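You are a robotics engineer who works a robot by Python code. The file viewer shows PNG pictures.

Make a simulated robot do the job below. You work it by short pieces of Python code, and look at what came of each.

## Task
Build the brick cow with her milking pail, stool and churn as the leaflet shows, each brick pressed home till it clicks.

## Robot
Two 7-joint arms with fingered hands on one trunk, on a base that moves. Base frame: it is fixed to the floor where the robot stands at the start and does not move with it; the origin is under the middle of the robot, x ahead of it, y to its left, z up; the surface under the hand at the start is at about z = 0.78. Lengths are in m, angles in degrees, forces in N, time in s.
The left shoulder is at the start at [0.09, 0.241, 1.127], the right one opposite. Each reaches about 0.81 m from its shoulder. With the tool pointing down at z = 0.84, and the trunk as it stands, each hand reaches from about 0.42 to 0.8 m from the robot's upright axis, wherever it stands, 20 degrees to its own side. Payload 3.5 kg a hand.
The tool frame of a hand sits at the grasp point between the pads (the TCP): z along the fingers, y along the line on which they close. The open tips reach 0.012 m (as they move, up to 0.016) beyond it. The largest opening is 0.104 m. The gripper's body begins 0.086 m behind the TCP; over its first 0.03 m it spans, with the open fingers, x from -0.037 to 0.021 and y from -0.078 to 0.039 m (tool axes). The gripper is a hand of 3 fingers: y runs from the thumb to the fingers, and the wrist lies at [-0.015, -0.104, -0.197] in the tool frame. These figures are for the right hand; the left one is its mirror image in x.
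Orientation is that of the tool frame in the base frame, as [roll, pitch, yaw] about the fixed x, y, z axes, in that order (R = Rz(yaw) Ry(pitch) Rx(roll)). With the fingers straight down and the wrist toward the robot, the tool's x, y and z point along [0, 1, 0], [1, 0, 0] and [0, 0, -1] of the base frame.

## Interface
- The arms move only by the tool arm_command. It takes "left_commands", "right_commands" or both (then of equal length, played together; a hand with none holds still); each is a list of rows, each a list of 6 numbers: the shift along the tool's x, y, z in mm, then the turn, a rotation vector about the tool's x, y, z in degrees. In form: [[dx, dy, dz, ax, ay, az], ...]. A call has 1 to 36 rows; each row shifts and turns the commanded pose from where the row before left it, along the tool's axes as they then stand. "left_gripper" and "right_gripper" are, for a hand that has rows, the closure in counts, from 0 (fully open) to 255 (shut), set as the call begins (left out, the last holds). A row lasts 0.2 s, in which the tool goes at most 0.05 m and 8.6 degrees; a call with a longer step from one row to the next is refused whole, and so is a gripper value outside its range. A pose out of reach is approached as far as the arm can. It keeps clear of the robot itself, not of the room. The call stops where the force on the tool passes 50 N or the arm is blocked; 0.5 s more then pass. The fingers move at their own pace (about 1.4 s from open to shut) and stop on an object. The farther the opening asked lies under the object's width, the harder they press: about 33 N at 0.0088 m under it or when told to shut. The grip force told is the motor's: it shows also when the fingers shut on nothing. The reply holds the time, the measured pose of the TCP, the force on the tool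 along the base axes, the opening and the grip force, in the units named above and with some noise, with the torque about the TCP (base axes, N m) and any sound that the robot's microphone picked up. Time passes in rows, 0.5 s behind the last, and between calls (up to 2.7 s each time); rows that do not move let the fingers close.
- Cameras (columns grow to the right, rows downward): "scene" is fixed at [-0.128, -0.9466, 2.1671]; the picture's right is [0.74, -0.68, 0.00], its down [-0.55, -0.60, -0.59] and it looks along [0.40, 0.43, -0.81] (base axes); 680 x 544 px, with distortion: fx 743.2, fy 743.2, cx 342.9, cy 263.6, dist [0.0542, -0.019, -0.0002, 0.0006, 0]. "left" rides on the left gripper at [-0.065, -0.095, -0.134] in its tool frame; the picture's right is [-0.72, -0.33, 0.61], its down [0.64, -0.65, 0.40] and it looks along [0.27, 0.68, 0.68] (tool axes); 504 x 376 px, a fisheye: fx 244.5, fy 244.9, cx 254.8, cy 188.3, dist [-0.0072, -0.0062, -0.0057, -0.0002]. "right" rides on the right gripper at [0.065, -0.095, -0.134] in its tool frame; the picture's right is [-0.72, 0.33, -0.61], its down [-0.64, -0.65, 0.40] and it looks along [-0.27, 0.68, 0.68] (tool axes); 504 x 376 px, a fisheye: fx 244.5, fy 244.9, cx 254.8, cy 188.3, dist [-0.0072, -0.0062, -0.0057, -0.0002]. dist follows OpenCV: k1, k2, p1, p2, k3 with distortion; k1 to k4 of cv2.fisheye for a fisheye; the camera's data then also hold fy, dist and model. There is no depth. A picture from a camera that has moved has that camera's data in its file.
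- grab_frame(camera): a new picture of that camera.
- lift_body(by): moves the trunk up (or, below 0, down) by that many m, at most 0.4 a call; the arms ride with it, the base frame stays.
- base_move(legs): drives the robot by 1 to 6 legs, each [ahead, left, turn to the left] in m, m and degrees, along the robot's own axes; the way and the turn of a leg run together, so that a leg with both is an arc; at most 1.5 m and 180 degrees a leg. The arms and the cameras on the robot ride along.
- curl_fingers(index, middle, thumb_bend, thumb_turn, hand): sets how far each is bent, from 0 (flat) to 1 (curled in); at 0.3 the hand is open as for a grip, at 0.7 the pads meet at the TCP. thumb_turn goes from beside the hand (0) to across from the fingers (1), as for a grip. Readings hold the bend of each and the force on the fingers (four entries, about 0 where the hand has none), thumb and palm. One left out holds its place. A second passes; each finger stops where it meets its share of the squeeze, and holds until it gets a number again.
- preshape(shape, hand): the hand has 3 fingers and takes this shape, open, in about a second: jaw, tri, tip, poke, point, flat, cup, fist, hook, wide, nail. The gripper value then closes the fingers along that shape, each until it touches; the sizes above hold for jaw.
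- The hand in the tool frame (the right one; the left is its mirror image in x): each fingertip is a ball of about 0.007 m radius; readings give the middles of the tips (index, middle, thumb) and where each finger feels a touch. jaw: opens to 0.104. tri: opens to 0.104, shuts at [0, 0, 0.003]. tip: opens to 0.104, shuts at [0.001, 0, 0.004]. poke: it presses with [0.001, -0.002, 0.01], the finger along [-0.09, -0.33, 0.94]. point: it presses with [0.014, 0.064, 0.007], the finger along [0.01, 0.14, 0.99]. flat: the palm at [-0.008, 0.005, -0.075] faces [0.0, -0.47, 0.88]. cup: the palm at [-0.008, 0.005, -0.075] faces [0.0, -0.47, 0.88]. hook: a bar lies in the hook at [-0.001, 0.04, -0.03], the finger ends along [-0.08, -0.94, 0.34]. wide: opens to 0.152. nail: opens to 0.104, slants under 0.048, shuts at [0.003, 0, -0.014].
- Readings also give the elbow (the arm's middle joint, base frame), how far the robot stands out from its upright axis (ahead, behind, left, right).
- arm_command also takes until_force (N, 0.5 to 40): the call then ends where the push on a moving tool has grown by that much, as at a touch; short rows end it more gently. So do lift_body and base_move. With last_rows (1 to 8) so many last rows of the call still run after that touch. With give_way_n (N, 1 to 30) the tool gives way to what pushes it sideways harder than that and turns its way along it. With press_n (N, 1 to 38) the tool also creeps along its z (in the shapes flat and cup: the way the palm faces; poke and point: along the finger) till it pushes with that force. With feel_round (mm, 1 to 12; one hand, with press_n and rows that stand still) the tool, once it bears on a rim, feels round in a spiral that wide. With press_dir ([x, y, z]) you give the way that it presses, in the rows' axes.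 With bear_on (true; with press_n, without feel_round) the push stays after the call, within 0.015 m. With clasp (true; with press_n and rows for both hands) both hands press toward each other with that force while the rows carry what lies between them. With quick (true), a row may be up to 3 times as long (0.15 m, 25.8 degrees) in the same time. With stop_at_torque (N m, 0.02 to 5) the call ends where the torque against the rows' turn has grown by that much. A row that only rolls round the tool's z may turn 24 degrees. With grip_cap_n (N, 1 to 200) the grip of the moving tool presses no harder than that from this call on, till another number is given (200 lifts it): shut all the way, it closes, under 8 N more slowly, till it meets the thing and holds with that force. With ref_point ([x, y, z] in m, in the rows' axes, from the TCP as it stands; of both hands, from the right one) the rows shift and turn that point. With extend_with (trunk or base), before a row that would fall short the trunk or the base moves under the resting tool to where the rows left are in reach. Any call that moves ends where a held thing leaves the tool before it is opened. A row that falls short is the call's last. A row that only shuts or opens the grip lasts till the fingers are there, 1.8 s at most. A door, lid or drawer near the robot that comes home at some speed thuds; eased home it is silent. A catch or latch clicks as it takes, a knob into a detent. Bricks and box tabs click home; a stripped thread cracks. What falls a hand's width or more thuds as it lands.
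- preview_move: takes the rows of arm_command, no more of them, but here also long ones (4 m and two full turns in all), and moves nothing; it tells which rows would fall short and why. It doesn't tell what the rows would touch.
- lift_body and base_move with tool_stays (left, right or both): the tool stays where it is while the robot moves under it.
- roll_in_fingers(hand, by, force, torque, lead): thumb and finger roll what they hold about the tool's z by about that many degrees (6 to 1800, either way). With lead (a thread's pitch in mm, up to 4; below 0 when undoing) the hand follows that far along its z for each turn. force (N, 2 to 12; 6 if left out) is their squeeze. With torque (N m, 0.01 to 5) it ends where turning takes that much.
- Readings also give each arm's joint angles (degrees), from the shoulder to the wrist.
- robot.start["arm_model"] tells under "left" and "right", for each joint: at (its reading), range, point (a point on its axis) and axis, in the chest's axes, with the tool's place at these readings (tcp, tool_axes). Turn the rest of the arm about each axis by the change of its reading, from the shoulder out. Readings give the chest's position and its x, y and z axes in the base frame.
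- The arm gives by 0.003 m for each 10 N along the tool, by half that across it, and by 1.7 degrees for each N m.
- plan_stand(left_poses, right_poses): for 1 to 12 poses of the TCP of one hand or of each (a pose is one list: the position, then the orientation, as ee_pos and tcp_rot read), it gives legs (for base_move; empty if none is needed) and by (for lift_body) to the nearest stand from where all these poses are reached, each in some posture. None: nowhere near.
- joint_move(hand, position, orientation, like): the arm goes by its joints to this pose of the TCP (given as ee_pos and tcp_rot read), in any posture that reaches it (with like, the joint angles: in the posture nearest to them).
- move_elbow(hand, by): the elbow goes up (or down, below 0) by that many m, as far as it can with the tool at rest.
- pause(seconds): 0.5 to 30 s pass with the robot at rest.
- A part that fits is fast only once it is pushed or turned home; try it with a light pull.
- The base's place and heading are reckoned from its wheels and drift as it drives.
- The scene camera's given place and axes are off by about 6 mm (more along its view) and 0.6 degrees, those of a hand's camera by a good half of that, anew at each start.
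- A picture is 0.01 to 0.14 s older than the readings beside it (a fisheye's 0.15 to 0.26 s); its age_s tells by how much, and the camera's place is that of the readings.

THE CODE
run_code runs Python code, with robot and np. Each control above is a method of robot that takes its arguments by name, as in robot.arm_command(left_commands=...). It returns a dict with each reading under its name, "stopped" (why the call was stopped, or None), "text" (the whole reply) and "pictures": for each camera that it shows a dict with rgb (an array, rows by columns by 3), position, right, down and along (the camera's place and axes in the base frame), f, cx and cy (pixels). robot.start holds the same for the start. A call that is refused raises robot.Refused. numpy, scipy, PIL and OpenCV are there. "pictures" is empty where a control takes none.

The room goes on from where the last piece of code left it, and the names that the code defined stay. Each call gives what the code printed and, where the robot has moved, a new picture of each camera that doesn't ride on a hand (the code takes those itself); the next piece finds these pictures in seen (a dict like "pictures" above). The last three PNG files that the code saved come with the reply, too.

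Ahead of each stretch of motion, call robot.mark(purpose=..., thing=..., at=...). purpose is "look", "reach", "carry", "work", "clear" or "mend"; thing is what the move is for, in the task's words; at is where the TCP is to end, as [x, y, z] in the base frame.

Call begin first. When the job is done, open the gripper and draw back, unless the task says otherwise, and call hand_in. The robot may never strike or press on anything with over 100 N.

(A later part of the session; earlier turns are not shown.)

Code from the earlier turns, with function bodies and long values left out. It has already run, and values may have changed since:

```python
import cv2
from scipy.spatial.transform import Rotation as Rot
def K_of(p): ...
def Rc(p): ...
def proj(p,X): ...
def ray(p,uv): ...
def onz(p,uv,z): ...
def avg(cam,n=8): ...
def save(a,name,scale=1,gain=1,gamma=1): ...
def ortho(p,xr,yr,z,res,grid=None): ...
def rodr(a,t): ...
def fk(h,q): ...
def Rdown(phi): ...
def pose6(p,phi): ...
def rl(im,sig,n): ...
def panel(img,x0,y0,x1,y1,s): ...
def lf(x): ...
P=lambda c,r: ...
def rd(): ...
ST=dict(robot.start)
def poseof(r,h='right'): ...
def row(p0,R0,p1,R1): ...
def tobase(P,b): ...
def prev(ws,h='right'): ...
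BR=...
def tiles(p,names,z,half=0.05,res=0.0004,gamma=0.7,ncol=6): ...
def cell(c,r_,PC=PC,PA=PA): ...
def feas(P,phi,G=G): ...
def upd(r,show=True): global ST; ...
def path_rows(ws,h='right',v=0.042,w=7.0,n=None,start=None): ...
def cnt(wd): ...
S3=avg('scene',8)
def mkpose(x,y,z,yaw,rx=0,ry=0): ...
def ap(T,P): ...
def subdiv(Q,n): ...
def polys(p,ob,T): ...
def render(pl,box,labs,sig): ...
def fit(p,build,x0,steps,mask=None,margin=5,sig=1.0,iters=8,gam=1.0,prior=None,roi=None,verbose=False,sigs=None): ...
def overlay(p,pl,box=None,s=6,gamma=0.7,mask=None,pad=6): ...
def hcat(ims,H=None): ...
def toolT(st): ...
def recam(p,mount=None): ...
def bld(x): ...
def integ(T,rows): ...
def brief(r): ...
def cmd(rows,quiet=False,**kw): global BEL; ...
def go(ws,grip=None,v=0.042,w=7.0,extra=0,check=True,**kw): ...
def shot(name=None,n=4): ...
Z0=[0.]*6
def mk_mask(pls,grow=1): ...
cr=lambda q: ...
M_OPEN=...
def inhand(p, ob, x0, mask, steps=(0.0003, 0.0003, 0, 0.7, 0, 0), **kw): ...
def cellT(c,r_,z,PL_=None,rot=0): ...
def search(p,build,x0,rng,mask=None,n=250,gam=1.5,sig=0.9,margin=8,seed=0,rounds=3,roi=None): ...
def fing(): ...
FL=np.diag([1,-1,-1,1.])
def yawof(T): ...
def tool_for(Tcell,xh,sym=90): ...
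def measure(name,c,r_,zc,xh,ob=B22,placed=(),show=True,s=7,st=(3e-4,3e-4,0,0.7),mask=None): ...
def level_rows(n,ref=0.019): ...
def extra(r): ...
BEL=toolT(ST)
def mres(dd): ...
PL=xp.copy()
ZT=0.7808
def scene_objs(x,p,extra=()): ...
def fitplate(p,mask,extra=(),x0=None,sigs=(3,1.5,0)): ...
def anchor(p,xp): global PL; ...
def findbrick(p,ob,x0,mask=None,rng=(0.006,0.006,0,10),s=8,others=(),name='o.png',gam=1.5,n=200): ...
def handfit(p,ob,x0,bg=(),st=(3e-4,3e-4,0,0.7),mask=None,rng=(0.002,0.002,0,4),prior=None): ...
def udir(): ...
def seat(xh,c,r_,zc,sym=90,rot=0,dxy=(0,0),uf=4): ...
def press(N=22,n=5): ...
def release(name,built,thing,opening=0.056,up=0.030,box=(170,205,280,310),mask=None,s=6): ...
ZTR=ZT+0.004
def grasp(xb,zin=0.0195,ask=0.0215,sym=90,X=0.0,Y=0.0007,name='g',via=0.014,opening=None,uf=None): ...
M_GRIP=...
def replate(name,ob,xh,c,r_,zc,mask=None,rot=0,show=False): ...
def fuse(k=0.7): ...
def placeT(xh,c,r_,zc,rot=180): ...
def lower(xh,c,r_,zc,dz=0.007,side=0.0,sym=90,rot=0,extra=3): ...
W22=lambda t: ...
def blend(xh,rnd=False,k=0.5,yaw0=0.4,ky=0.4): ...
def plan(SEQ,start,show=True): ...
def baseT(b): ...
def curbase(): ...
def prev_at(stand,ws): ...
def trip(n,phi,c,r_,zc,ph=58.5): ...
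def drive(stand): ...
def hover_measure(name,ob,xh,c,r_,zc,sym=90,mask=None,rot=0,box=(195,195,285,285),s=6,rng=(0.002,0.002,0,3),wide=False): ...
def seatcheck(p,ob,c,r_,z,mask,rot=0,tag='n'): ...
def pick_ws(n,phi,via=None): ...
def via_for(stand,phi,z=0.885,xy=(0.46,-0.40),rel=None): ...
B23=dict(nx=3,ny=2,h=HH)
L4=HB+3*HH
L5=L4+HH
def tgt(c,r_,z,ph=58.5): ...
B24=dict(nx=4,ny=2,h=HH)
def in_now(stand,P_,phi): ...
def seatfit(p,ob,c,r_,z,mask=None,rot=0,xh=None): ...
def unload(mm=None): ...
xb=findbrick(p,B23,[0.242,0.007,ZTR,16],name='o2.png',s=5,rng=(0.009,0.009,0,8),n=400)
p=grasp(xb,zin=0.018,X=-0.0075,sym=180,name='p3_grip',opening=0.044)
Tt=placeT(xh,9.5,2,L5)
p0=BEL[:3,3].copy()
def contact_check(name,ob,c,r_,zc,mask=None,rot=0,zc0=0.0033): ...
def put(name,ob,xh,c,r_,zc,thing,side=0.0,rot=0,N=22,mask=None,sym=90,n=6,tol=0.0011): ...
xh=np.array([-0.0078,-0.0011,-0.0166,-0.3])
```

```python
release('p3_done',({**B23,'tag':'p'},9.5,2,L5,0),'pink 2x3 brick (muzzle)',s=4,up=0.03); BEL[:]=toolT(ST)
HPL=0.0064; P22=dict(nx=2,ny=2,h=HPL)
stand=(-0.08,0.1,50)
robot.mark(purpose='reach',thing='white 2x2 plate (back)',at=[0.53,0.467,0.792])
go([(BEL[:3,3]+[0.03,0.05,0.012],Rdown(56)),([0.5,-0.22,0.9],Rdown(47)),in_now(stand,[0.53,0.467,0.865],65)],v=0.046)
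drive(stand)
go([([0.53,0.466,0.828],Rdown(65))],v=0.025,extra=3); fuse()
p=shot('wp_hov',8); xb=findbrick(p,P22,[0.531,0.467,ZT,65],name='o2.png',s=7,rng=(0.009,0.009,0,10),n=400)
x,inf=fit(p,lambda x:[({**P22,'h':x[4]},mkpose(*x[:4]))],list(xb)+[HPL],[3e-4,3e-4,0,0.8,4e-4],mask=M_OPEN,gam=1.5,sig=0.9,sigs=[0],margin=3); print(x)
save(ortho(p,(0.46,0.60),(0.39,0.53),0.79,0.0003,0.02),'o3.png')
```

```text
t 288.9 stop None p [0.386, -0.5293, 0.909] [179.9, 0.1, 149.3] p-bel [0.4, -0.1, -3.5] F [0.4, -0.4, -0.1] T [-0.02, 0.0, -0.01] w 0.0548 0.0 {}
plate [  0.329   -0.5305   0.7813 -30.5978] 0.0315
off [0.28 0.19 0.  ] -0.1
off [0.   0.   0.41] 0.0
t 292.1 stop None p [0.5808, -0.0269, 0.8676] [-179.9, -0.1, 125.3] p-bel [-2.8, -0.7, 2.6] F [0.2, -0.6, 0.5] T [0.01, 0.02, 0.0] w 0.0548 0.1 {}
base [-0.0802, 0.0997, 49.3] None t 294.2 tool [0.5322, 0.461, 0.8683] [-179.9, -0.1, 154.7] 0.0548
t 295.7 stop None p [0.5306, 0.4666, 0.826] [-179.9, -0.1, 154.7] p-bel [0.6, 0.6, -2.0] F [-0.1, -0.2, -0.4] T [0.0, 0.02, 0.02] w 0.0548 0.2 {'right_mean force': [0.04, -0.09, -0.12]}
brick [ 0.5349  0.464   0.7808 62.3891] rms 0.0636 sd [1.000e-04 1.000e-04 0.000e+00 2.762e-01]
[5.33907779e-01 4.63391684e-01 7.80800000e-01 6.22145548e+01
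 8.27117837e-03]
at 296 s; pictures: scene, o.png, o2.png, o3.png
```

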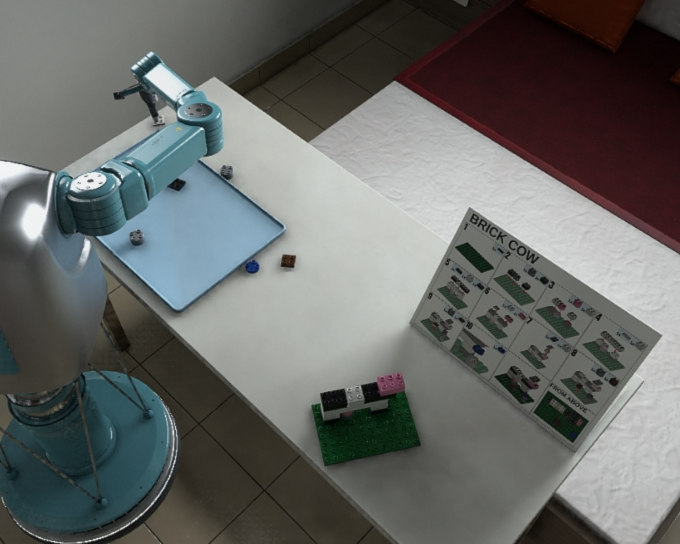

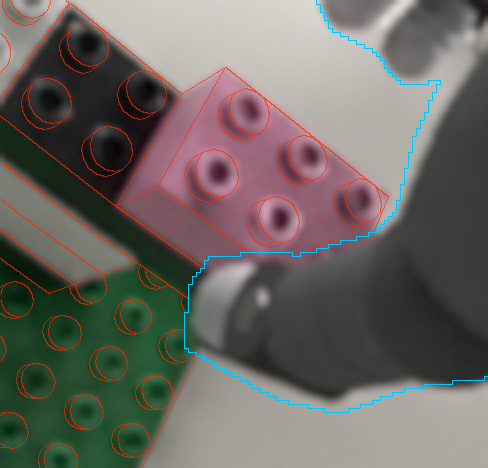

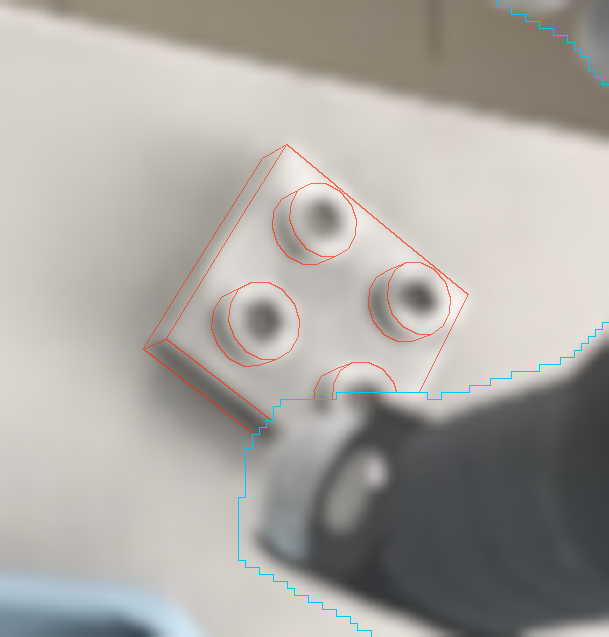

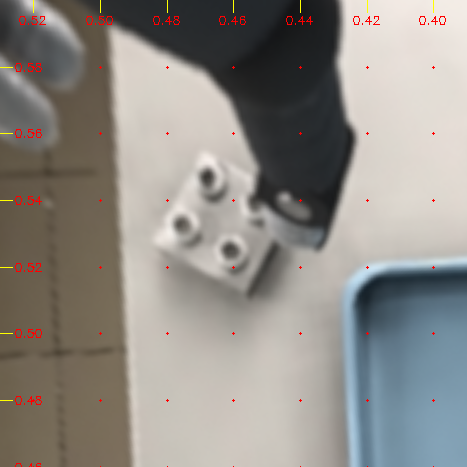

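```python
def grasp_flat(xb,ask=0.023,sym=90,X=0.0,Y=0.0003,name='g',opening=0.042):
    Tt=tool_for(mkpose(*xb),[X,Y,-0.012,0],sym)
    go([(Tt[:3,3]+[0,0,0.014],Tt[:3,:3]),(Tt[:3,3]+[0,0,0.006],Tt[:3,:3])],v=0.014,grip=cnt(opening),quiet=True)
    r=cmd([[0,0,1.6,0,0,0]]*7,until_force=2.0,quiet=True); print('touch',(r['stopped'] or '')[:18],r['right_ee_pos'],r['right_contact_force'],r.get('right_touch')); fing()
    p0=shot(name+'o')
    r=cmd([Z0,Z0],right_gripper=cnt(ask)); fing()
    return p0,shot(name)
p0,p=grasp_flat(xb,name='wp_grip')
save(hcat([p0['rgb'][190:290,190:300],p['rgb'][190:290,190:300]]),'o.png',5.5,gamma=0.9)
```

```text
touch stopped in row 7 ( [0.5351, 0.464, 0.7919] [-0.2, -0.7, 0.4] [None, [-0.0064, 0.027, 0.0117], None]
tips [[5.7, 28.0, 3.6], [-10.7, 27.9, 3.6], [0.1, -28.9, 2.9]] ff [0.0, 0.3, 0.0, 0.0, 0.0, 0.0] bend [0.54, 0.54, 0.54, 1.0]
t 300.0 stop None p [0.5352, 0.4639, 0.7924] [180.0, 0.0, 152.9] p-bel [0.1, -0.1, 0.5] F [0.2, -0.1, 1.2] T [-0.02, -0.02, 0.0] w 0.0294 4.9 {'right_mean force': [-0.07, 0.17, 0.76], 'right_touch': [[0.0057, 0.0148, 0.0069], [-0.0105, 0.0148, 0.007], [0.0002, -0.0171, 0.007]]}
tips [[5.8, 18.8, 4.1], [-11.7, 20.2, 2.9], [0.1, -20.8, 2.7]] ff [2.7, 0.7, 0.0, 0.0, 3.1, 0.0] bend [0.61, 0.6, 0.58, 1.0]
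at 300 s; pictures: scene, o.png
```

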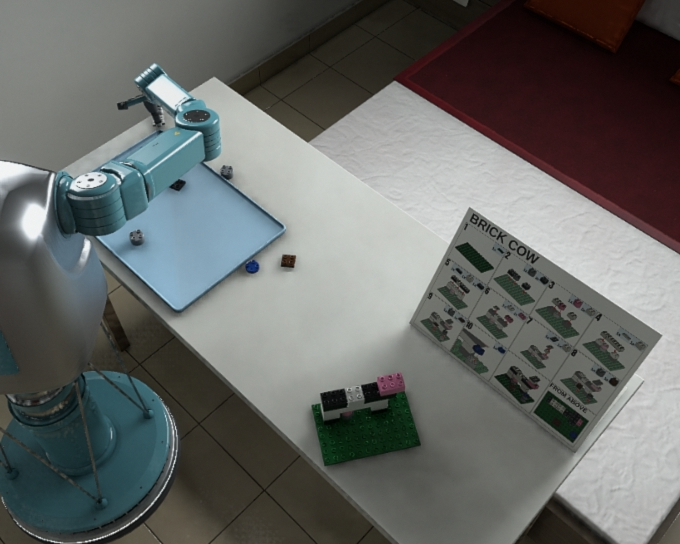

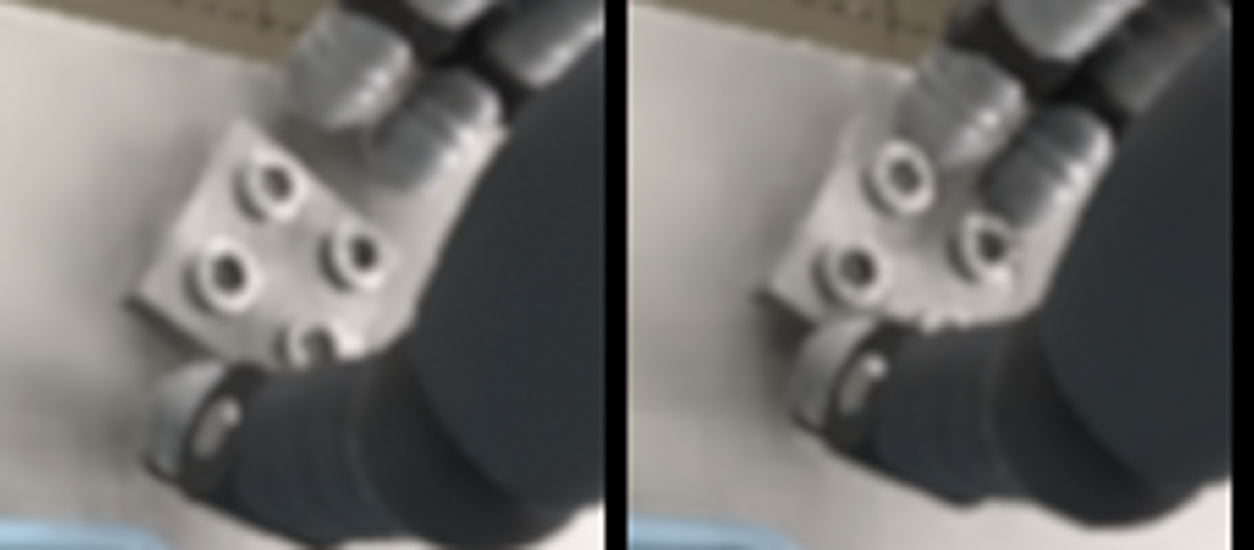

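```python
robot.mark(purpose='carry',thing='white 2x2 plate (back)',at=[0.304,-0.48,0.876])
r=cmd([[0,0,-2,0,0,0],[0,0,-4,0,0,0],Z0]); fing()
pa=shot('wp_l1')
r=cmd([Z0]*7); fing()
pb=shot('wp_l2')
save(hcat([pa['rgb'][190:290,190:300],pb['rgb'][190:290,190:300]]),'o.png',5.5,gamma=0.9)
```

```text
t 301.1 stop None p [0.5346, 0.4632, 0.7972] [-179.8, -0.1, 152.8] p-bel [-0.5, -0.8, -0.7] F [0.8, -0.2, 0.5] T [-0.02, -0.01, -0.01] w 0.0232 3.7 {}
tips [[5.7, 13.1, 2.8], [-10.4, 17.2, 3.6], [0.2, -15.1, 0.6]] ff [0.1, 0.1, 0.0, 0.0, 0.2, 0.1] bend [0.66, 0.63, 0.61, 1.0]
t 302.1 stop stopped in row 3 (right hand): the held thing left the tool; the commanded pose is now the measured one p [0.5345, 0.4635, 0.7976] [-179.8, -0.1, 152.9] p-bel [-0.6, -0.5, -0.3] F [-0.5, -0.3, 0.0] T [-0.02, 0.0, -0.01] w 0.0228 0.1 {'right_mean force': [0.06, 0.29, 0.27], 'stopped in row 3 (right hand)': 'the held thing left the tool; the commanded pose is now the measured one'}
tips [[6.5, 17.8, 3.8], [-10.7, 17.5, 4.3], [-0.1, -19.6, 3.5]] ff [0.0, 0.0, 0.0, 0.0, 0.1, 0.0] bend [0.61, 0.61, 0.61, 1.0]
at 302 s; pictures: scene, o.png
```

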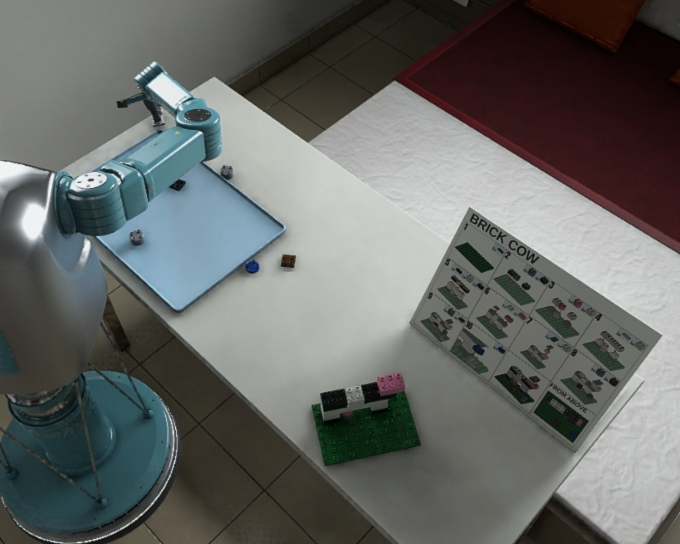

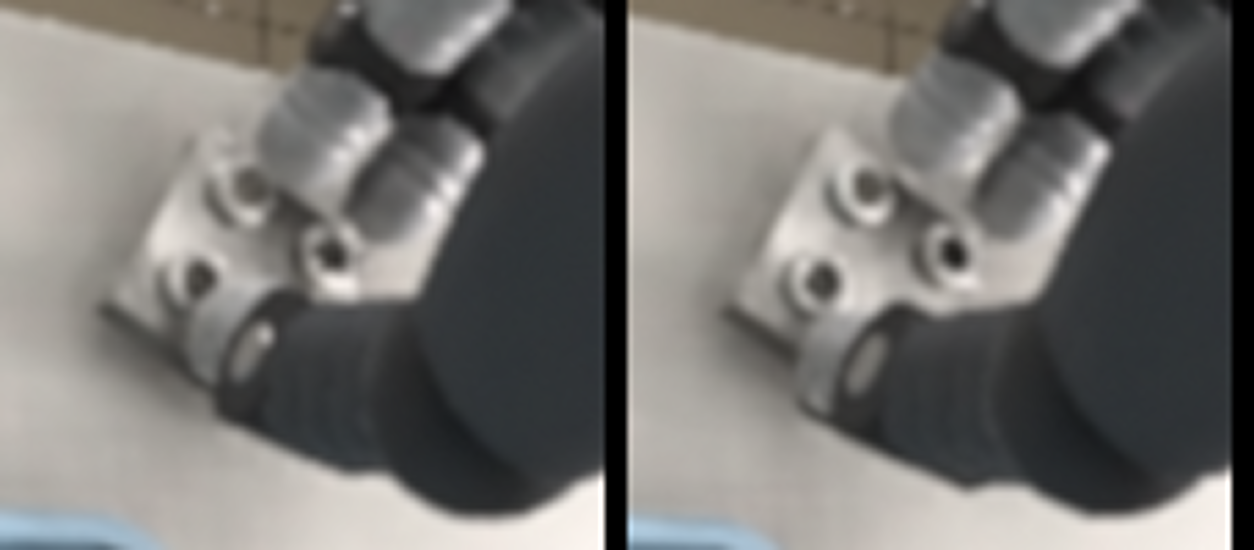

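```python
robot.mark(purpose='mend',thing='white 2x2 plate (back)',at=[0.535,0.464,0.785])
r=cmd([[0,0,-6,0,0,0],[0,0,-11,0,0,0],[0,0,-7,0,0,0]],quiet=True)
r=upd(robot.preshape(shape='nail',hand='right'),show=False); brief(r); fing()
r=cmd([Z0,Z0],right_gripper=cnt(0.042)); fing(); fuse()
p=shot('wp_nail',6); save(p['rgb'][130:330,150:370],'o.png',4,gamma=0.8)
```

```text
t 303.9 stop None p [0.5348, 0.4635, 0.8218] [-179.8, -0.1, 152.9] p-bel [0.2, -0.1, 0.2] F [-0.1, -0.9, 0.8] T [0.01, 0.02, -0.01] w 0.0914 0.0 {}
tips [[1.8, 58.2, 2.5], [-9.1, -2.6, -42.9], [0.0, -58.1, 2.3]] ff [0.1, 0.0, 0.1, 0.0, 0.0, 0.0] bend [0.31, 0.9, 0.35, 0.98]
t 306.1 stop None p [0.5349, 0.4635, 0.8217] [-179.8, -0.1, 152.9] p-bel [0.3, -0.1, 0.1] F [0.2, -0.1, -0.4] T [-0.01, 0.0, -0.02] w 0.0427 0.1 {'right_mean force': [0.08, 0.0, 0.05]}
tips [[0.4, 28.1, -14.6], [-8.9, -4.2, -47.6], [0.9, -29.2, -15.7]] ff [0.1, 0.0, 0.0, 0.1, 0.0, 0.0] bend [0.63, 0.93, 0.41, 1.0]
at 306 s; pictures: scene, o.png
```

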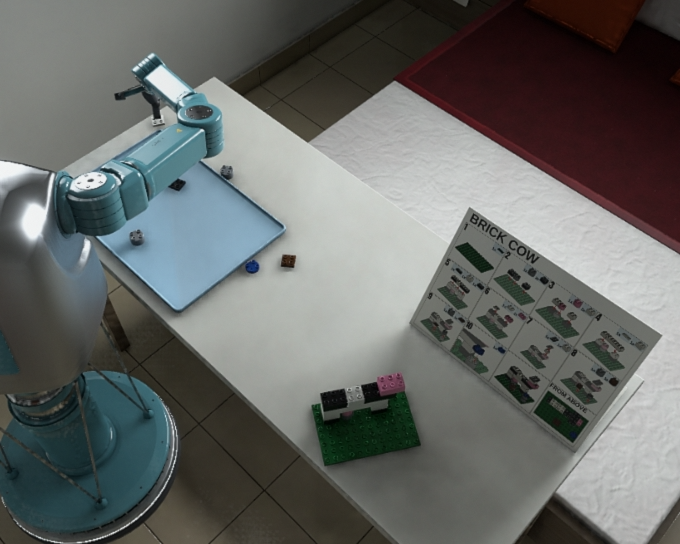

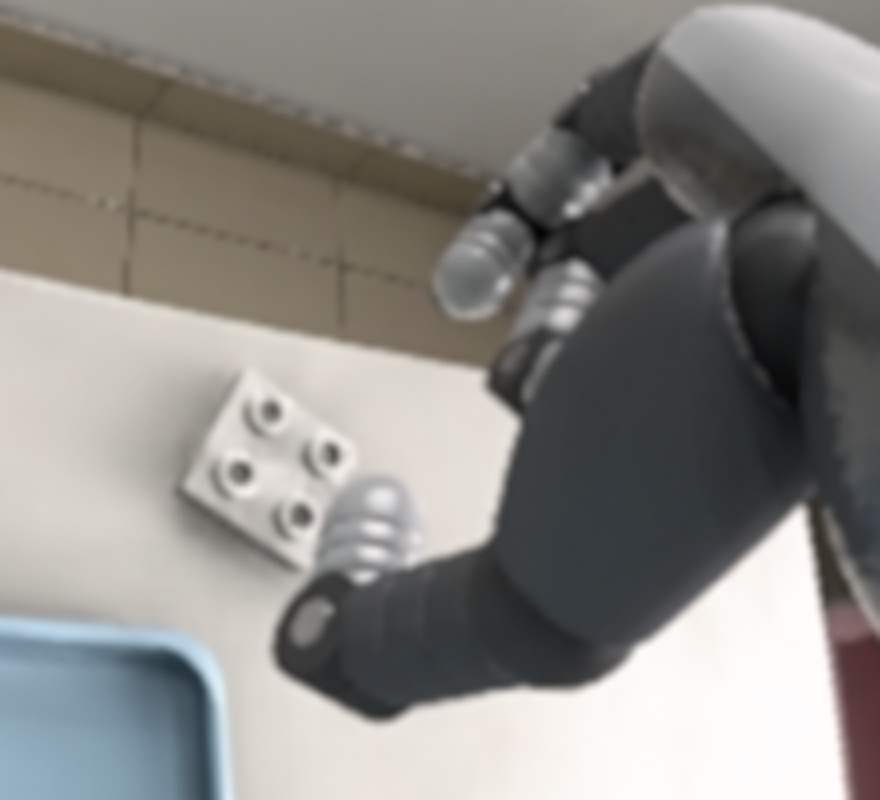

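```python
q=recam({**p,'T':np.eye(4)})
def at_x(uv,x):
    d_=ray(q,uv); t=(x-q['position'][0])/d_[:,0]; return q['position']+d_*t[:,None]
U=lambda a,b:[150+a/4-0.4,130+b/4-0.4]
print('thumb joint cap',at_x([U(312,622)],0.008)*1000); print('thumb tip',at_x([U(372,520)],0.001)*1000,'proj',(proj(q,ST['right_fingertips'])+0.4-[150,130])*4)
print('thumb outline',at_x([U(277,650),U(290,600),U(318,545),U(335,495),U(380,475)],0.001)*1000)
print('index joint',at_x([U(500,190)],0.008)*1000,'index end',at_x([U(462,318),U(436,275)],0.001)*1000)
NB=[(309,150),(315,136),(335,129),(352,132),(400,150),(450,172),(504,163),(504,376),(420,376),(405,340),(405,308),(380,296),(360,275),(352,250)]
cr4=lambda L:[U(a,b) for a,b in L]
M_NO=mk_mask([NB+[(318,200)],cr4([(272,650),(285,600),(312,565),(320,510),(345,480),(385,470),(415,495),(428,555),(495,540),(520,420),(485,385),(510,330),(520,300),(470,325),(435,305),(432,265),(480,200),(530,125),(580,75),(660,35),(810,480),(640,670),(570,692),(470,690),(385,725),(300,690)])])
xb=findbrick(p,P22,[0.535,0.464,ZT,62.4],name='o2.png',s=6,rng=(0.004,0.004,0,5),n=150,mask=M_NO)
print('tray corner',onz(p,[U(200,650)],0.793))
```

```text
thumb joint cap [[  8.         -49.92689844 -24.95681035]]
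thumb tip [[  1.         -26.00066465 -15.24353813]] proj [[474.25941975 285.34351109]
 [598.29212013 391.16489274]
 [366.83615591 536.60340312]]
thumb outline [[  1.         -48.65143972  -3.61072129]
 [  1.         -38.79720691  -0.04973396]
 [  1.         -27.94308536  -0.84566479]
 [  1.         -16.86104351   1.54469101]
 [  1.         -16.03289044 -11.3936591 ]]
index joint [[  8.          42.58728314 -23.98156269]] index end [[  1.          18.0240508  -16.33416138]
 [  1.          39.72946191   2.25159733]]
brick [ 0.533   0.4626  0.7808 64.195 ] rms 0.0588 sd [0.     0.     0.     0.2182]
tray corner [[0.51389815 0.42265546 0.793     ]]
at 306 s; pictures: o2.png
```

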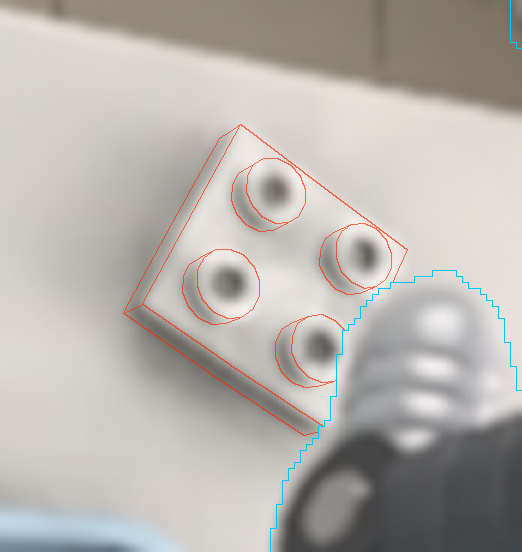

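```python
print('leg',onz(S3,[[125,345]],0.0))
BR['wp']=(0.533,0.4626)
for stand in [(-0.08,0.2,35),(-0.08,0.22,40),(-0.08,0.25,35),(-0.08,0.2,45)]:
    print(stand,[prev_at(stand,[([0.533+dx,0.4626+dy,z],-26+da) for z in (0.84,0.77,0.86)])[:60] for dx,dy,da in [(0,0,0),(0.01,0.01,-4)]])
```

```text
leg [[0.17779613 0.45464085 0.        ]]
(-0.08, 0.2, 35) ['every row is in reach', 'every row is in reach']
(-0.08, 0.22, 40) ['every row is in reach', 'every row is in reach']
(-0.08, 0.25, 35) ['every row is in reach', 'every row is in reach']
(-0.08, 0.2, 45) ['every row is in reach', 'every row is in reach']
at 306 s; pictures: scene
```

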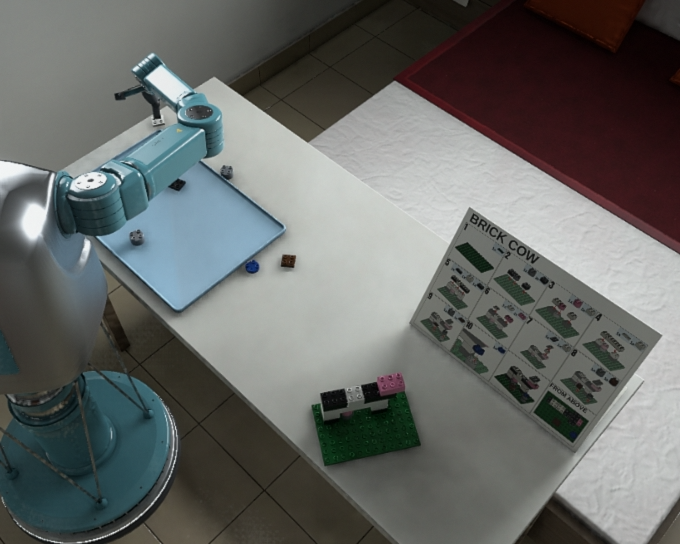

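```python
drive((-0.08,0.21,38))
go([([0.545,0.458,0.818],Rdown(0)),([0.533,0.4626,0.80],Rdown(-26))],extra=3); fuse()
p=shot('wp_nail2',6); xb=findbrick(p,P22,[0.534,0.463,ZT,64],name='o2.png',s=6,rng=(0.007,0.007,0,6),n=300,mask=M_NO); fing(); print(ST['right_joint angles'])
```

```text
base [-0.0746, 0.2121, 37.8] None t 307.7 tool [0.5979, 0.4452, 0.8214] [-179.8, 0.0, 141.6] 0.0429
t 311.1 stop None p [0.5332, 0.4637, 0.801] [180.0, -0.2, 64.1] p-bel [0.2, 1.1, 1.0] F [-0.4, 1.0, 0.2] T [0.0, 0.0, -0.01] w 0.0429 0.1 {'right_mean force': [0.13, -0.22, 0.05]}
brick [ 0.5344  0.4638  0.7808 63.9796] rms 0.0761 sd [1.000e-04 1.000e-04 0.000e+00 3.235e-01]
tips [[0.4, 28.1, -14.6], [-8.9, -4.2, -47.6], [0.9, -29.2, -15.7]] ff [0.0, 0.0, 0.1, 0.1, 0.1, 0.0] bend [0.63, 0.93, 0.41, 1.0]
[83.8, 12.8, -84.1, 62.6, 39.8, -98.6, 112.9]
at 311 s; pictures: scene, o2.png
```

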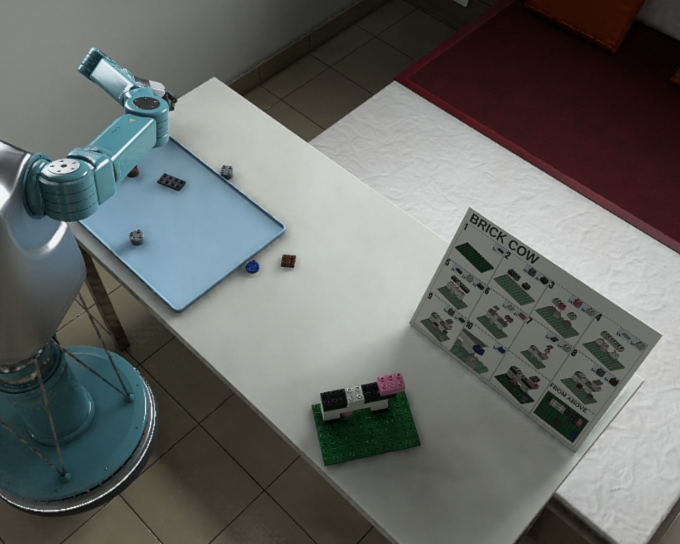

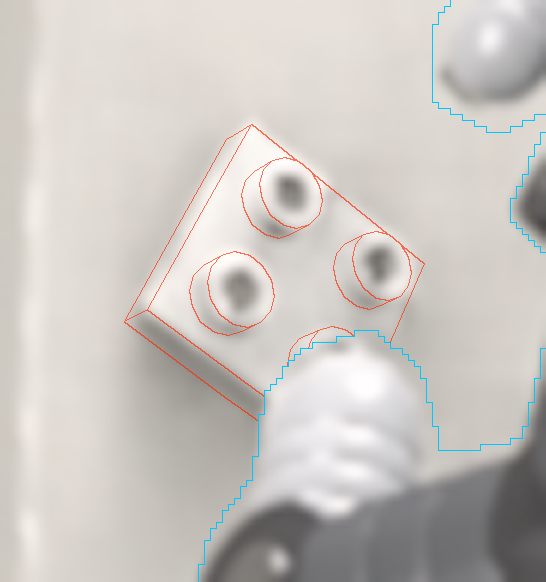

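```python
def nail_pick(xb,name,sym=90,X=0.001,Y=0.0005,cap=5):
    Tt=tool_for(mkpose(*xb),[X,Y,0.008,0],sym)
    go([(Tt[:3,3]+[0,0,0.014],Tt[:3,:3]),(Tt[:3,3]+[0,0,0.004],Tt[:3,:3])],v=0.012,quiet=True)
    r=cmd([Z0]*4,press_n=3); fing()
    p0=shot(name+'o')
    r=cmd([Z0]*5,press_n=3,right_gripper=255,grip_cap_n=cap); fing()
    return p0,shot(name)
robot.mark(purpose='reach',thing='white 2x2 plate (back)',at=[0.5344,0.4638,0.773])
p0,p=nail_pick(xb,'wp_pinch')
save(hcat([p0['rgb'][180:300,200:320],p['rgb'][180:300,200:320]]),'o.png',5,gamma=0.9)
```

```text
t 313.2 stop None p [0.535, 0.4611, 0.7729] [-180.0, 0.2, 64.0] p-bel [0.6, -1.6, -3.9] F [0.3, -1.3, 2.7] T [-0.05, -0.07, -0.02] w 0.0428 0.1 {'right_mean force': [0.07, -0.2, 0.97], 'right_touch': [[0.0053, 0.0252, -0.0063], None, None]}
tips [[0.4, 28.1, -14.6], [-8.9, -4.2, -47.6], [0.9, -29.2, -15.7]] ff [3.3, 0.0, 0.1, 0.0, 0.1, 0.0] bend [0.63, 0.93, 0.41, 1.0]
t 315.1 stop None p [0.5345, 0.4616, 0.7727] [-179.9, 0.2, 64.0] p-bel [-0.5, 0.5, -0.2] F [-0.7, 0.0, 4.5] T [0.04, -0.03, 0.01] w 0.0269 4.7 {'right_mean force': [0.43, -0.28, 3.54], 'right_touch': [[0.0023, 0.0155, -0.0097], None, [0.0, -0.0165, -0.0107]]}
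tips [[2.4, 20.0, -13.4], [-8.8, -4.0, -54.1], [1.6, -22.2, -15.2]] ff [7.5, 0.1, 0.0, 0.1, 6.3, 0.0] bend [0.71, 0.98, 0.5, 1.0]
at 315 s; pictures: scene, o.png
```

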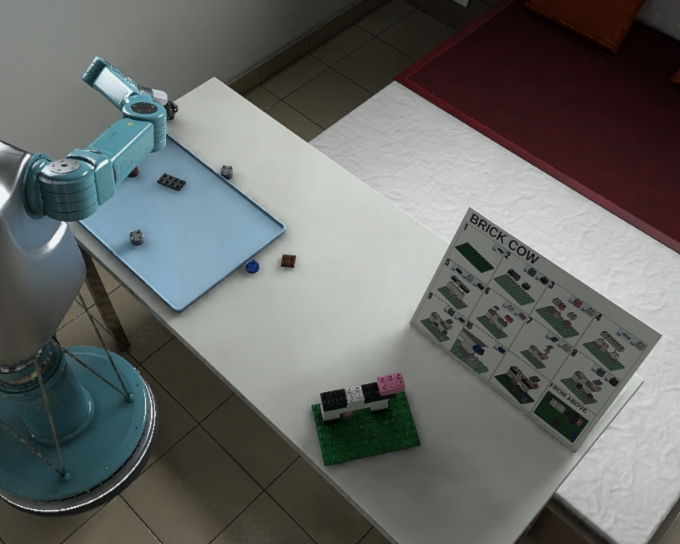

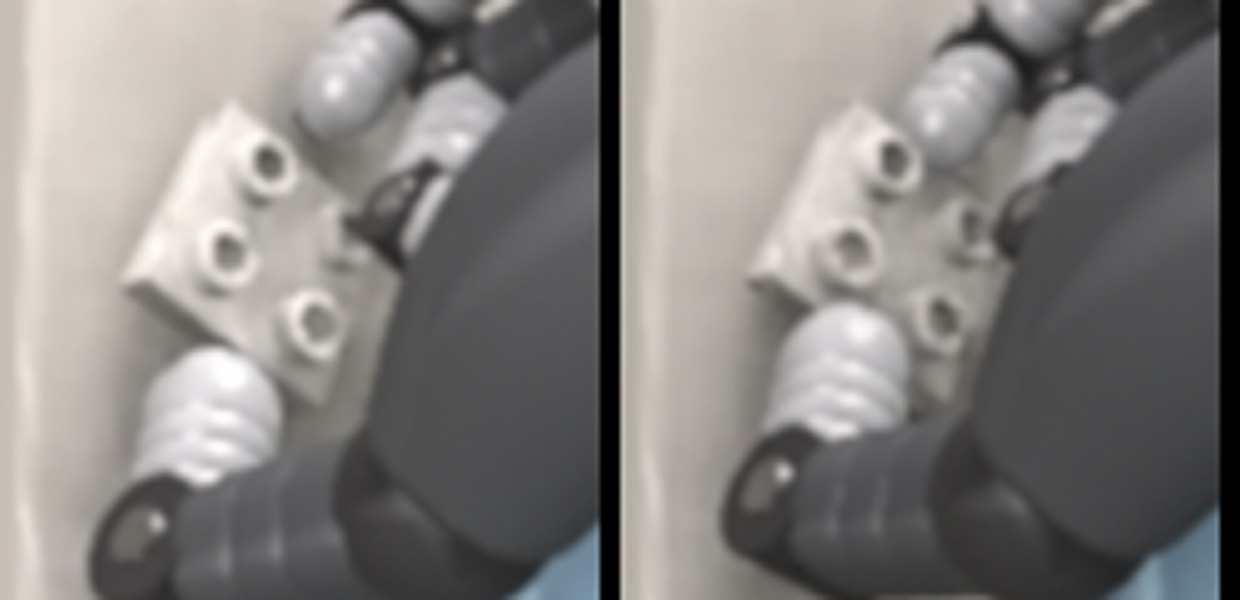

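```python
robot.mark(purpose='carry',thing='white 2x2 plate (back)',at=[0.304,-0.48,0.857])
r=cmd([[0,0,-8,0,0,0]]*3+[Z0]*3); BEL[:]=toolT(ST); fing()
p=shot('wp_l3',6)
cr5=lambda L:[(200+(a-620)/5-0.4,180+b/5-0.4) for a,b in L]
M_NG=mk_mask([NB+[(318,200)],cr5([(722,520),(730,470),(765,425),(775,360),(805,315),(845,298),(885,312),(912,360),(915,420),(970,398),(985,320),(995,250),(997,210),(1020,170),(1030,120),(1000,120),(965,165),(930,172),(902,140),(905,85),(935,40),(985,0),(1060,-120),(1160,-200),(1360,300),(1220,520),(1100,640),(900,620),(800,600)])],0)
x,inf=handfit(p,P22,[0.001,0.0007,0.007,0],mask=M_NG,rng=(0.003,0.003,0,4))
x6,inf=handfit(p,P22,list(x)+[0,0],mask=M_NG,st=(3e-4,3e-4,6e-4,0.7,1,1),rng=(0.001,0.001,0.001,2,5,8))
save(overlay(p,inf['pl'],box=(215,190,295,275),s=8,mask=M_NG),'o.png')
```

```text
t 316.4 stop None p [0.5345, 0.4607, 0.797] [-179.8, 0.2, 64.0] p-bel [-0.1, -1.0, 0.3] F [-0.1, -0.6, -0.2] T [0.0, 0.02, 0.01] w 0.0253 4.7 {'right_mean force': [-0.14, 0.03, -0.24], 'right_touch': [[0.001, 0.0149, -0.0097], None, [-0.0011, -0.0168, -0.0093]]}
tips [[2.4, 19.9, -13.7], [-9.3, -3.6, -57.4], [2.4, -22.4, -14.5]] ff [5.4, 0.1, 0.0, 0.0, 5.2, 0.0] bend [0.71, 1.0, 0.5, 1.0]
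hand [1.78 0.5  7.  ] [2.39] rms 0.1064
hand [ 0.46 -1.04  5.79] [ 1.26 -2.73  4.41] rms 0.1017
at 316 s; pictures: scene, o.png
```

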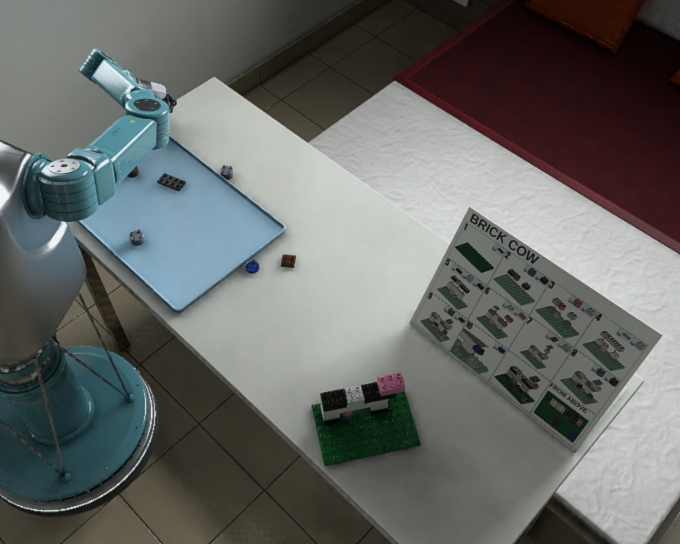

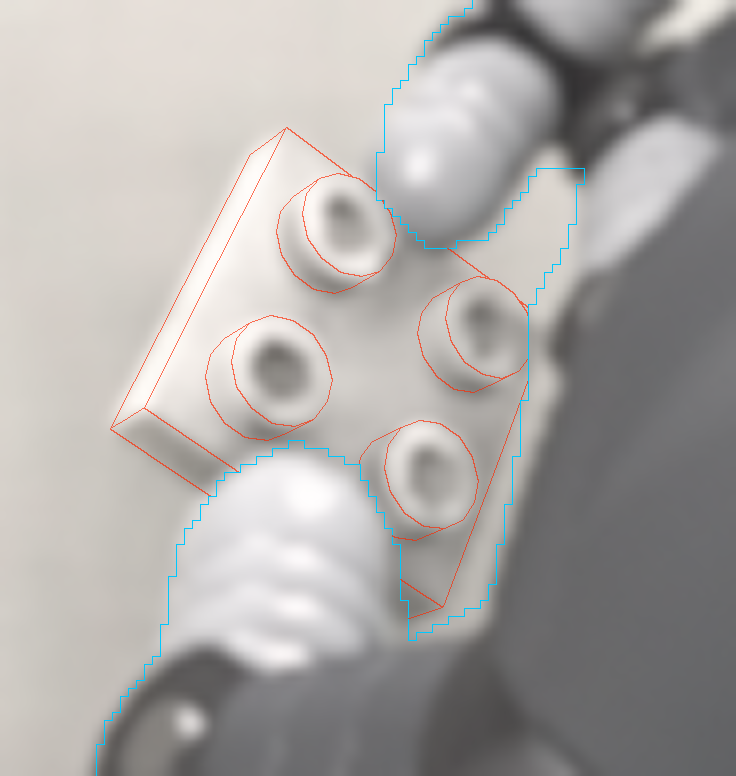

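```python
xh=np.array([0.0016,0.0006,0.007,1.8])
Tt=placeT(xh,3,2,L5)
stand=(-0.1,0.02,22)
p0=BEL[:3,3].copy()
go([(p0+[0.002,-0.012,0.03],BEL[:3,:3]),([0.54,0.26,0.855],Rdown(14)),in_now(stand,[0.45,-0.28,0.885],38)],v=0.042); fing()
drive(stand)
go([(Tt[:3,3]+[0.03,0.04,0.034],Tt[:3,:3]),(Tt[:3,3]+[0,0,0.019],Tt[:3,:3])],extra=3); fing(); fuse()
xh=hover_measure('wp_over',P22,xh,3,2,L5,box=(200,185,300,290),s=6,wide=True,mask=M_NG,rng=(0.002,0.002,0,3))
```

```text
t 319.7 stop None p [0.5349, 0.0745, 0.8867] [-179.9, 0.1, 143.6] p-bel [-1.4, 0.9, 1.7] F [-0.7, 0.5, -0.4] T [0.01, 0.02, -0.03] w 0.0252 4.7 {'right_touch': [[-0.001, 0.0153, -0.0082], None, [-0.002, -0.0163, -0.0066]]}
tips [[2.7, 19.3, -12.8], [-9.3, -3.6, -57.4], [2.4, -22.4, -14.5]] ff [4.9, 0.0, 0.1, 0.0, 4.8, 0.1] bend [0.71, 1.0, 0.5, 1.0]
base [-0.1009, 0.0145, 22.0] None t 321.5 tool [0.4478, -0.2838, 0.8846] [179.9, 0.1, 127.5] 0.0252
t 324.0 stop None p [0.3032, -0.479, 0.8775] [-179.8, 0.1, 147.7] p-bel [-2.5, -0.2, 1.5] F [-0.5, -0.5, 0.0] T [-0.02, -0.04, 0.02] w 0.0252 4.7 {'right_mean force': [-0.11, 0.28, 0.15], 'right_touch': [[-0.0026, 0.0148, -0.008], None, [-0.0017, -0.017, -0.0071]]}
tips [[2.7, 19.3, -12.8], [-9.3, -3.6, -57.4], [2.4, -22.4, -14.5]] ff [4.8, 0.0, 0.0, 0.0, 4.8, 0.0] bend [0.71, 1.0, 0.5, 1.0]
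plate [  0.3282  -0.5317   0.7809 -30.6245] 0.0556
hand [0.56 5.28 7.  ] [-0.06] rms 0.1002
rel [-0.5  -4.2  19.99] -1.74
at 324 s; pictures: scene, o.png
```

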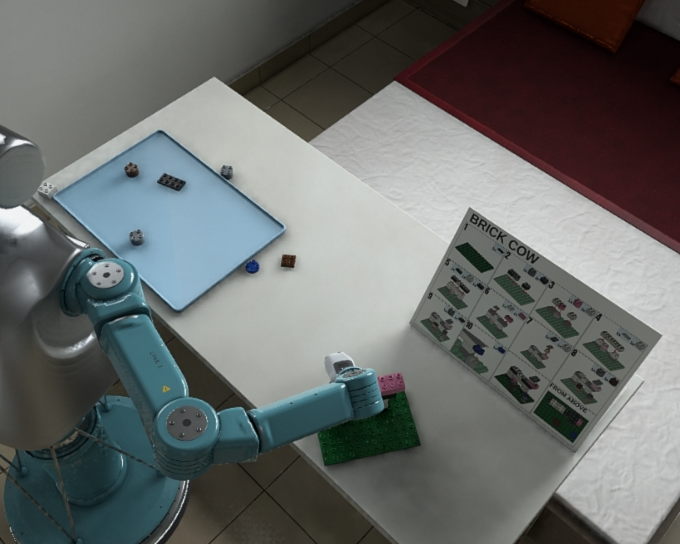

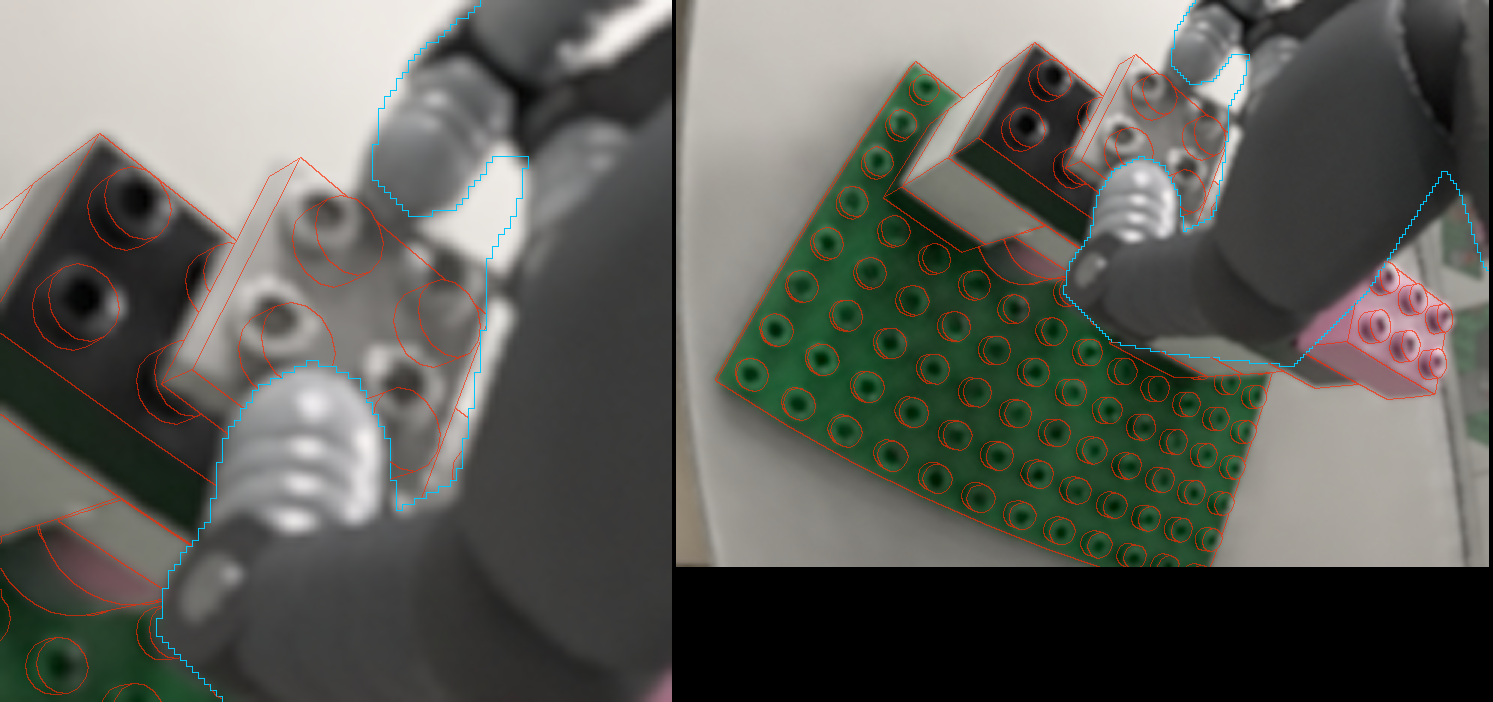

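```python
p=shot('wp_over2',10); F=p['T']@FL
xp,i1=fitplate(p,cv2.erode(M_NG.astype(np.uint8),np.ones((7,7),np.uint8))>0,extra=[(P22,F@mkpose(0.001,0.0005,0.005,1,0,12))]); print(xp)
bg=scene_objs(xp,p)
out=[]
for seed in range(3):
    b=lambda x:bg+[(P22,F@mkpose(*x))]; roi=lambda x:[(P22,F@mkpose(*x))]
    x=search(p,roi,[0.001,0.0008,0.005,1,0,12],[0.0015,0.001,0.0015,3,4,7],mask=M_NG,n=300,margin=1,seed=seed)
    x,inf=fit(p,b,x,[3e-4,3e-4,6e-4,0.7,1,1],mask=M_NG,gam=1.5,sig=0.9,sigs=[0],margin=2,roi=roi,prior=[1,0.0008,1,10,4,20]); print((x[:3]*1000).round(2),x[3:].round(1),round(inf['rms'],4)); out.append((inf['rms'],x,inf))
out.sort(key=lambda a:a[0]); x6=out[0][1]
raw=cv2.resize(p['rgb'][189:281,209:301],None,fx=7,fy=7,interpolation=cv2.INTER_CUBIC)
save(hcat([raw*1.2,overlay(p,out[0][2]['pl'],box=(215,195,295,275),s=7,mask=M_NG)]),'o.png')
```

```text
[  0.32834226  -0.53168844   0.78065483 -30.64299778]
[-1.67 -0.31  3.02] [ 1.3  1.7 18.5] 0.0911
[-1.11  0.81  4.09] [ 0.5  2.8 18.6] 0.0907
[-0.64  1.75  5.31] [ 0.5  3.  19.1] 0.0901
at 324 s; pictures: o.png
```

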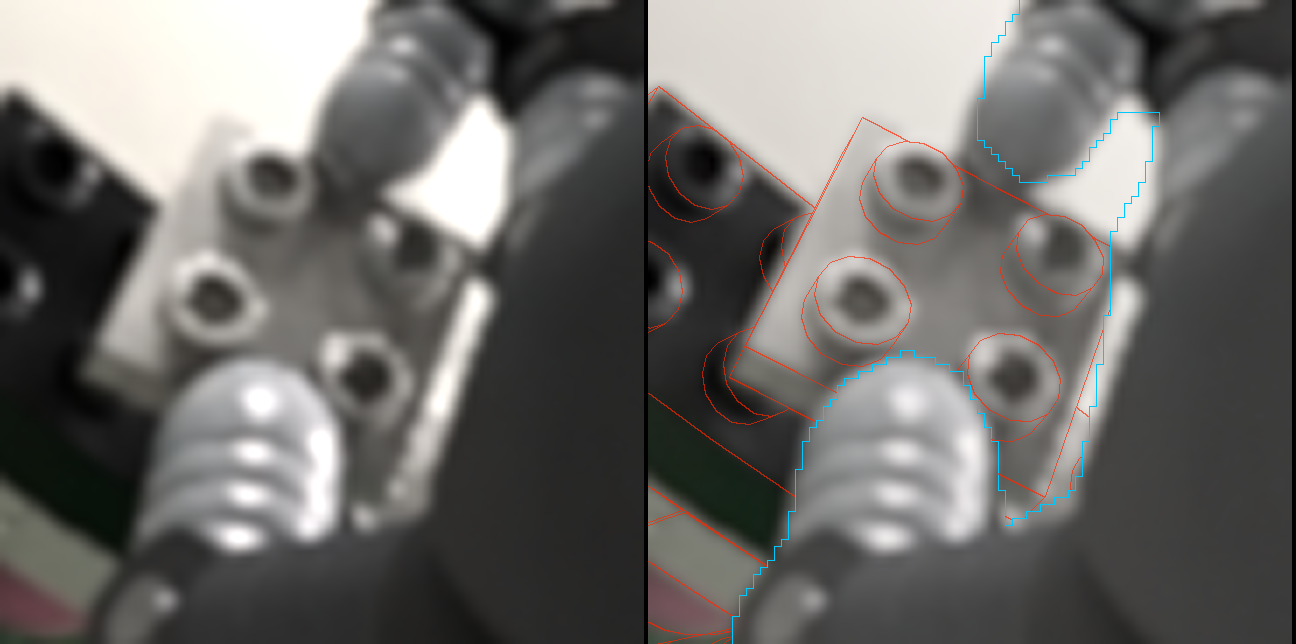

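```python
anchor(p,xp)
xh6=np.array([-0.0009,0.0011,0.0046,0.6,1.5,18.8])
def tool6(xh6,c,r_,zc,rot=180): return cellT(c,r_,zc,rot=rot)@np.linalg.inv(mkpose(*xh6))@FL
Tt=tool6(xh6,3,2,L5); print(Tt[:3,3],BEL[:3,3],Rot.from_matrix(Tt[:3,:3]).as_euler('xyz',degrees=True))
go([(Tt[:3,3]+[0,0,0.009],Tt[:3,:3])],v=0.012,w=7,extra=3); fing()
def measure6(name,ob,xh6,c,r_,zc,mask,rot=180,Yf=None,box=(215,195,295,275),rng=(0.001,0.0008,0.001,2,3,5)):
    p=shot(name,6); F=p['T']@FL
    xp,i1=fitplate(p,cv2.erode(mask.astype(np.uint8),np.ones((7,7),np.uint8))>0,extra=[(ob,F@mkpose(*xh6))]); print('plate',xp.round(4),round(i1['rms'],4))
    bg=scene_objs(xp,p); b=lambda x:bg+[(ob,F@mkpose(*x))]; roi=lambda x:[(ob,F@mkpose(*x))]
    x=search(p,roi,xh6,rng,mask=mask,n=200,margin=1); x[1]=xh6[1] if Yf is None else Yf
    x,inf=fit(p,b,x,[3e-4,0,5e-4,0.7,1,1],mask=mask,gam=1.5,sig=0.9,sigs=[1,0],margin=2,roi=roi,prior=[1,1,1,10,2,20]); print('hand',(x[:3]*1000).round(2),x[3:].round(1),round(inf['rms'],4))
    rel=np.linalg.inv(cellT(c,r_,zc,xp,rot))@F@mkpose(*x); print('rel',(rel[:3,3]*1000).round(2),Rot.from_matrix(rel[:3,:3]).as_euler('xyz',degrees=True).round(1))
    save(overlay(p,inf['pl'],box=box,s=7,mask=mask),'o.png'); anchor(p,xp); return x,rel
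x6,rel=measure6('wp_low',P22,xh6,3,2,L5,M_NG)
```

```text
[ 0.30197549 -0.47746196  0.85996216] [ 0.30394787 -0.47895379  0.87711835] [178.61970863 -18.80883825 149.23396529]
t 325.6 stop None p [0.3029, -0.4781, 0.8697] [178.7, -19.0, 148.9] p-bel [0.9, -0.6, 0.7] F [0.5, 0.7, 0.3] T [-0.02, -0.03, 0.01] w 0.0252 4.6 {'right_mean force': [0.29, -0.13, -0.05], 'right_touch': [[-0.0018, 0.0152, -0.0082], None, [-0.0022, -0.0168, -0.0068]]}
tips [[2.7, 19.3, -12.8], [-9.3, -3.6, -57.4], [2.6, -22.6, -15.5]] ff [4.8, 0.1, 0.0, 0.0, 4.7, 0.0] bend [0.71, 1.0, 0.5, 1.0]
plate [  0.3279  -0.5312   0.7807 -30.2719] 0.038
hand [-0.83  1.1   4.88] [ 0.3  1.9 19.8] 0.0727
rel [-0.86 -0.15  9.43] [ 0.4  1.  -0.7]
at 326 s; pictures: scene, o.png
```

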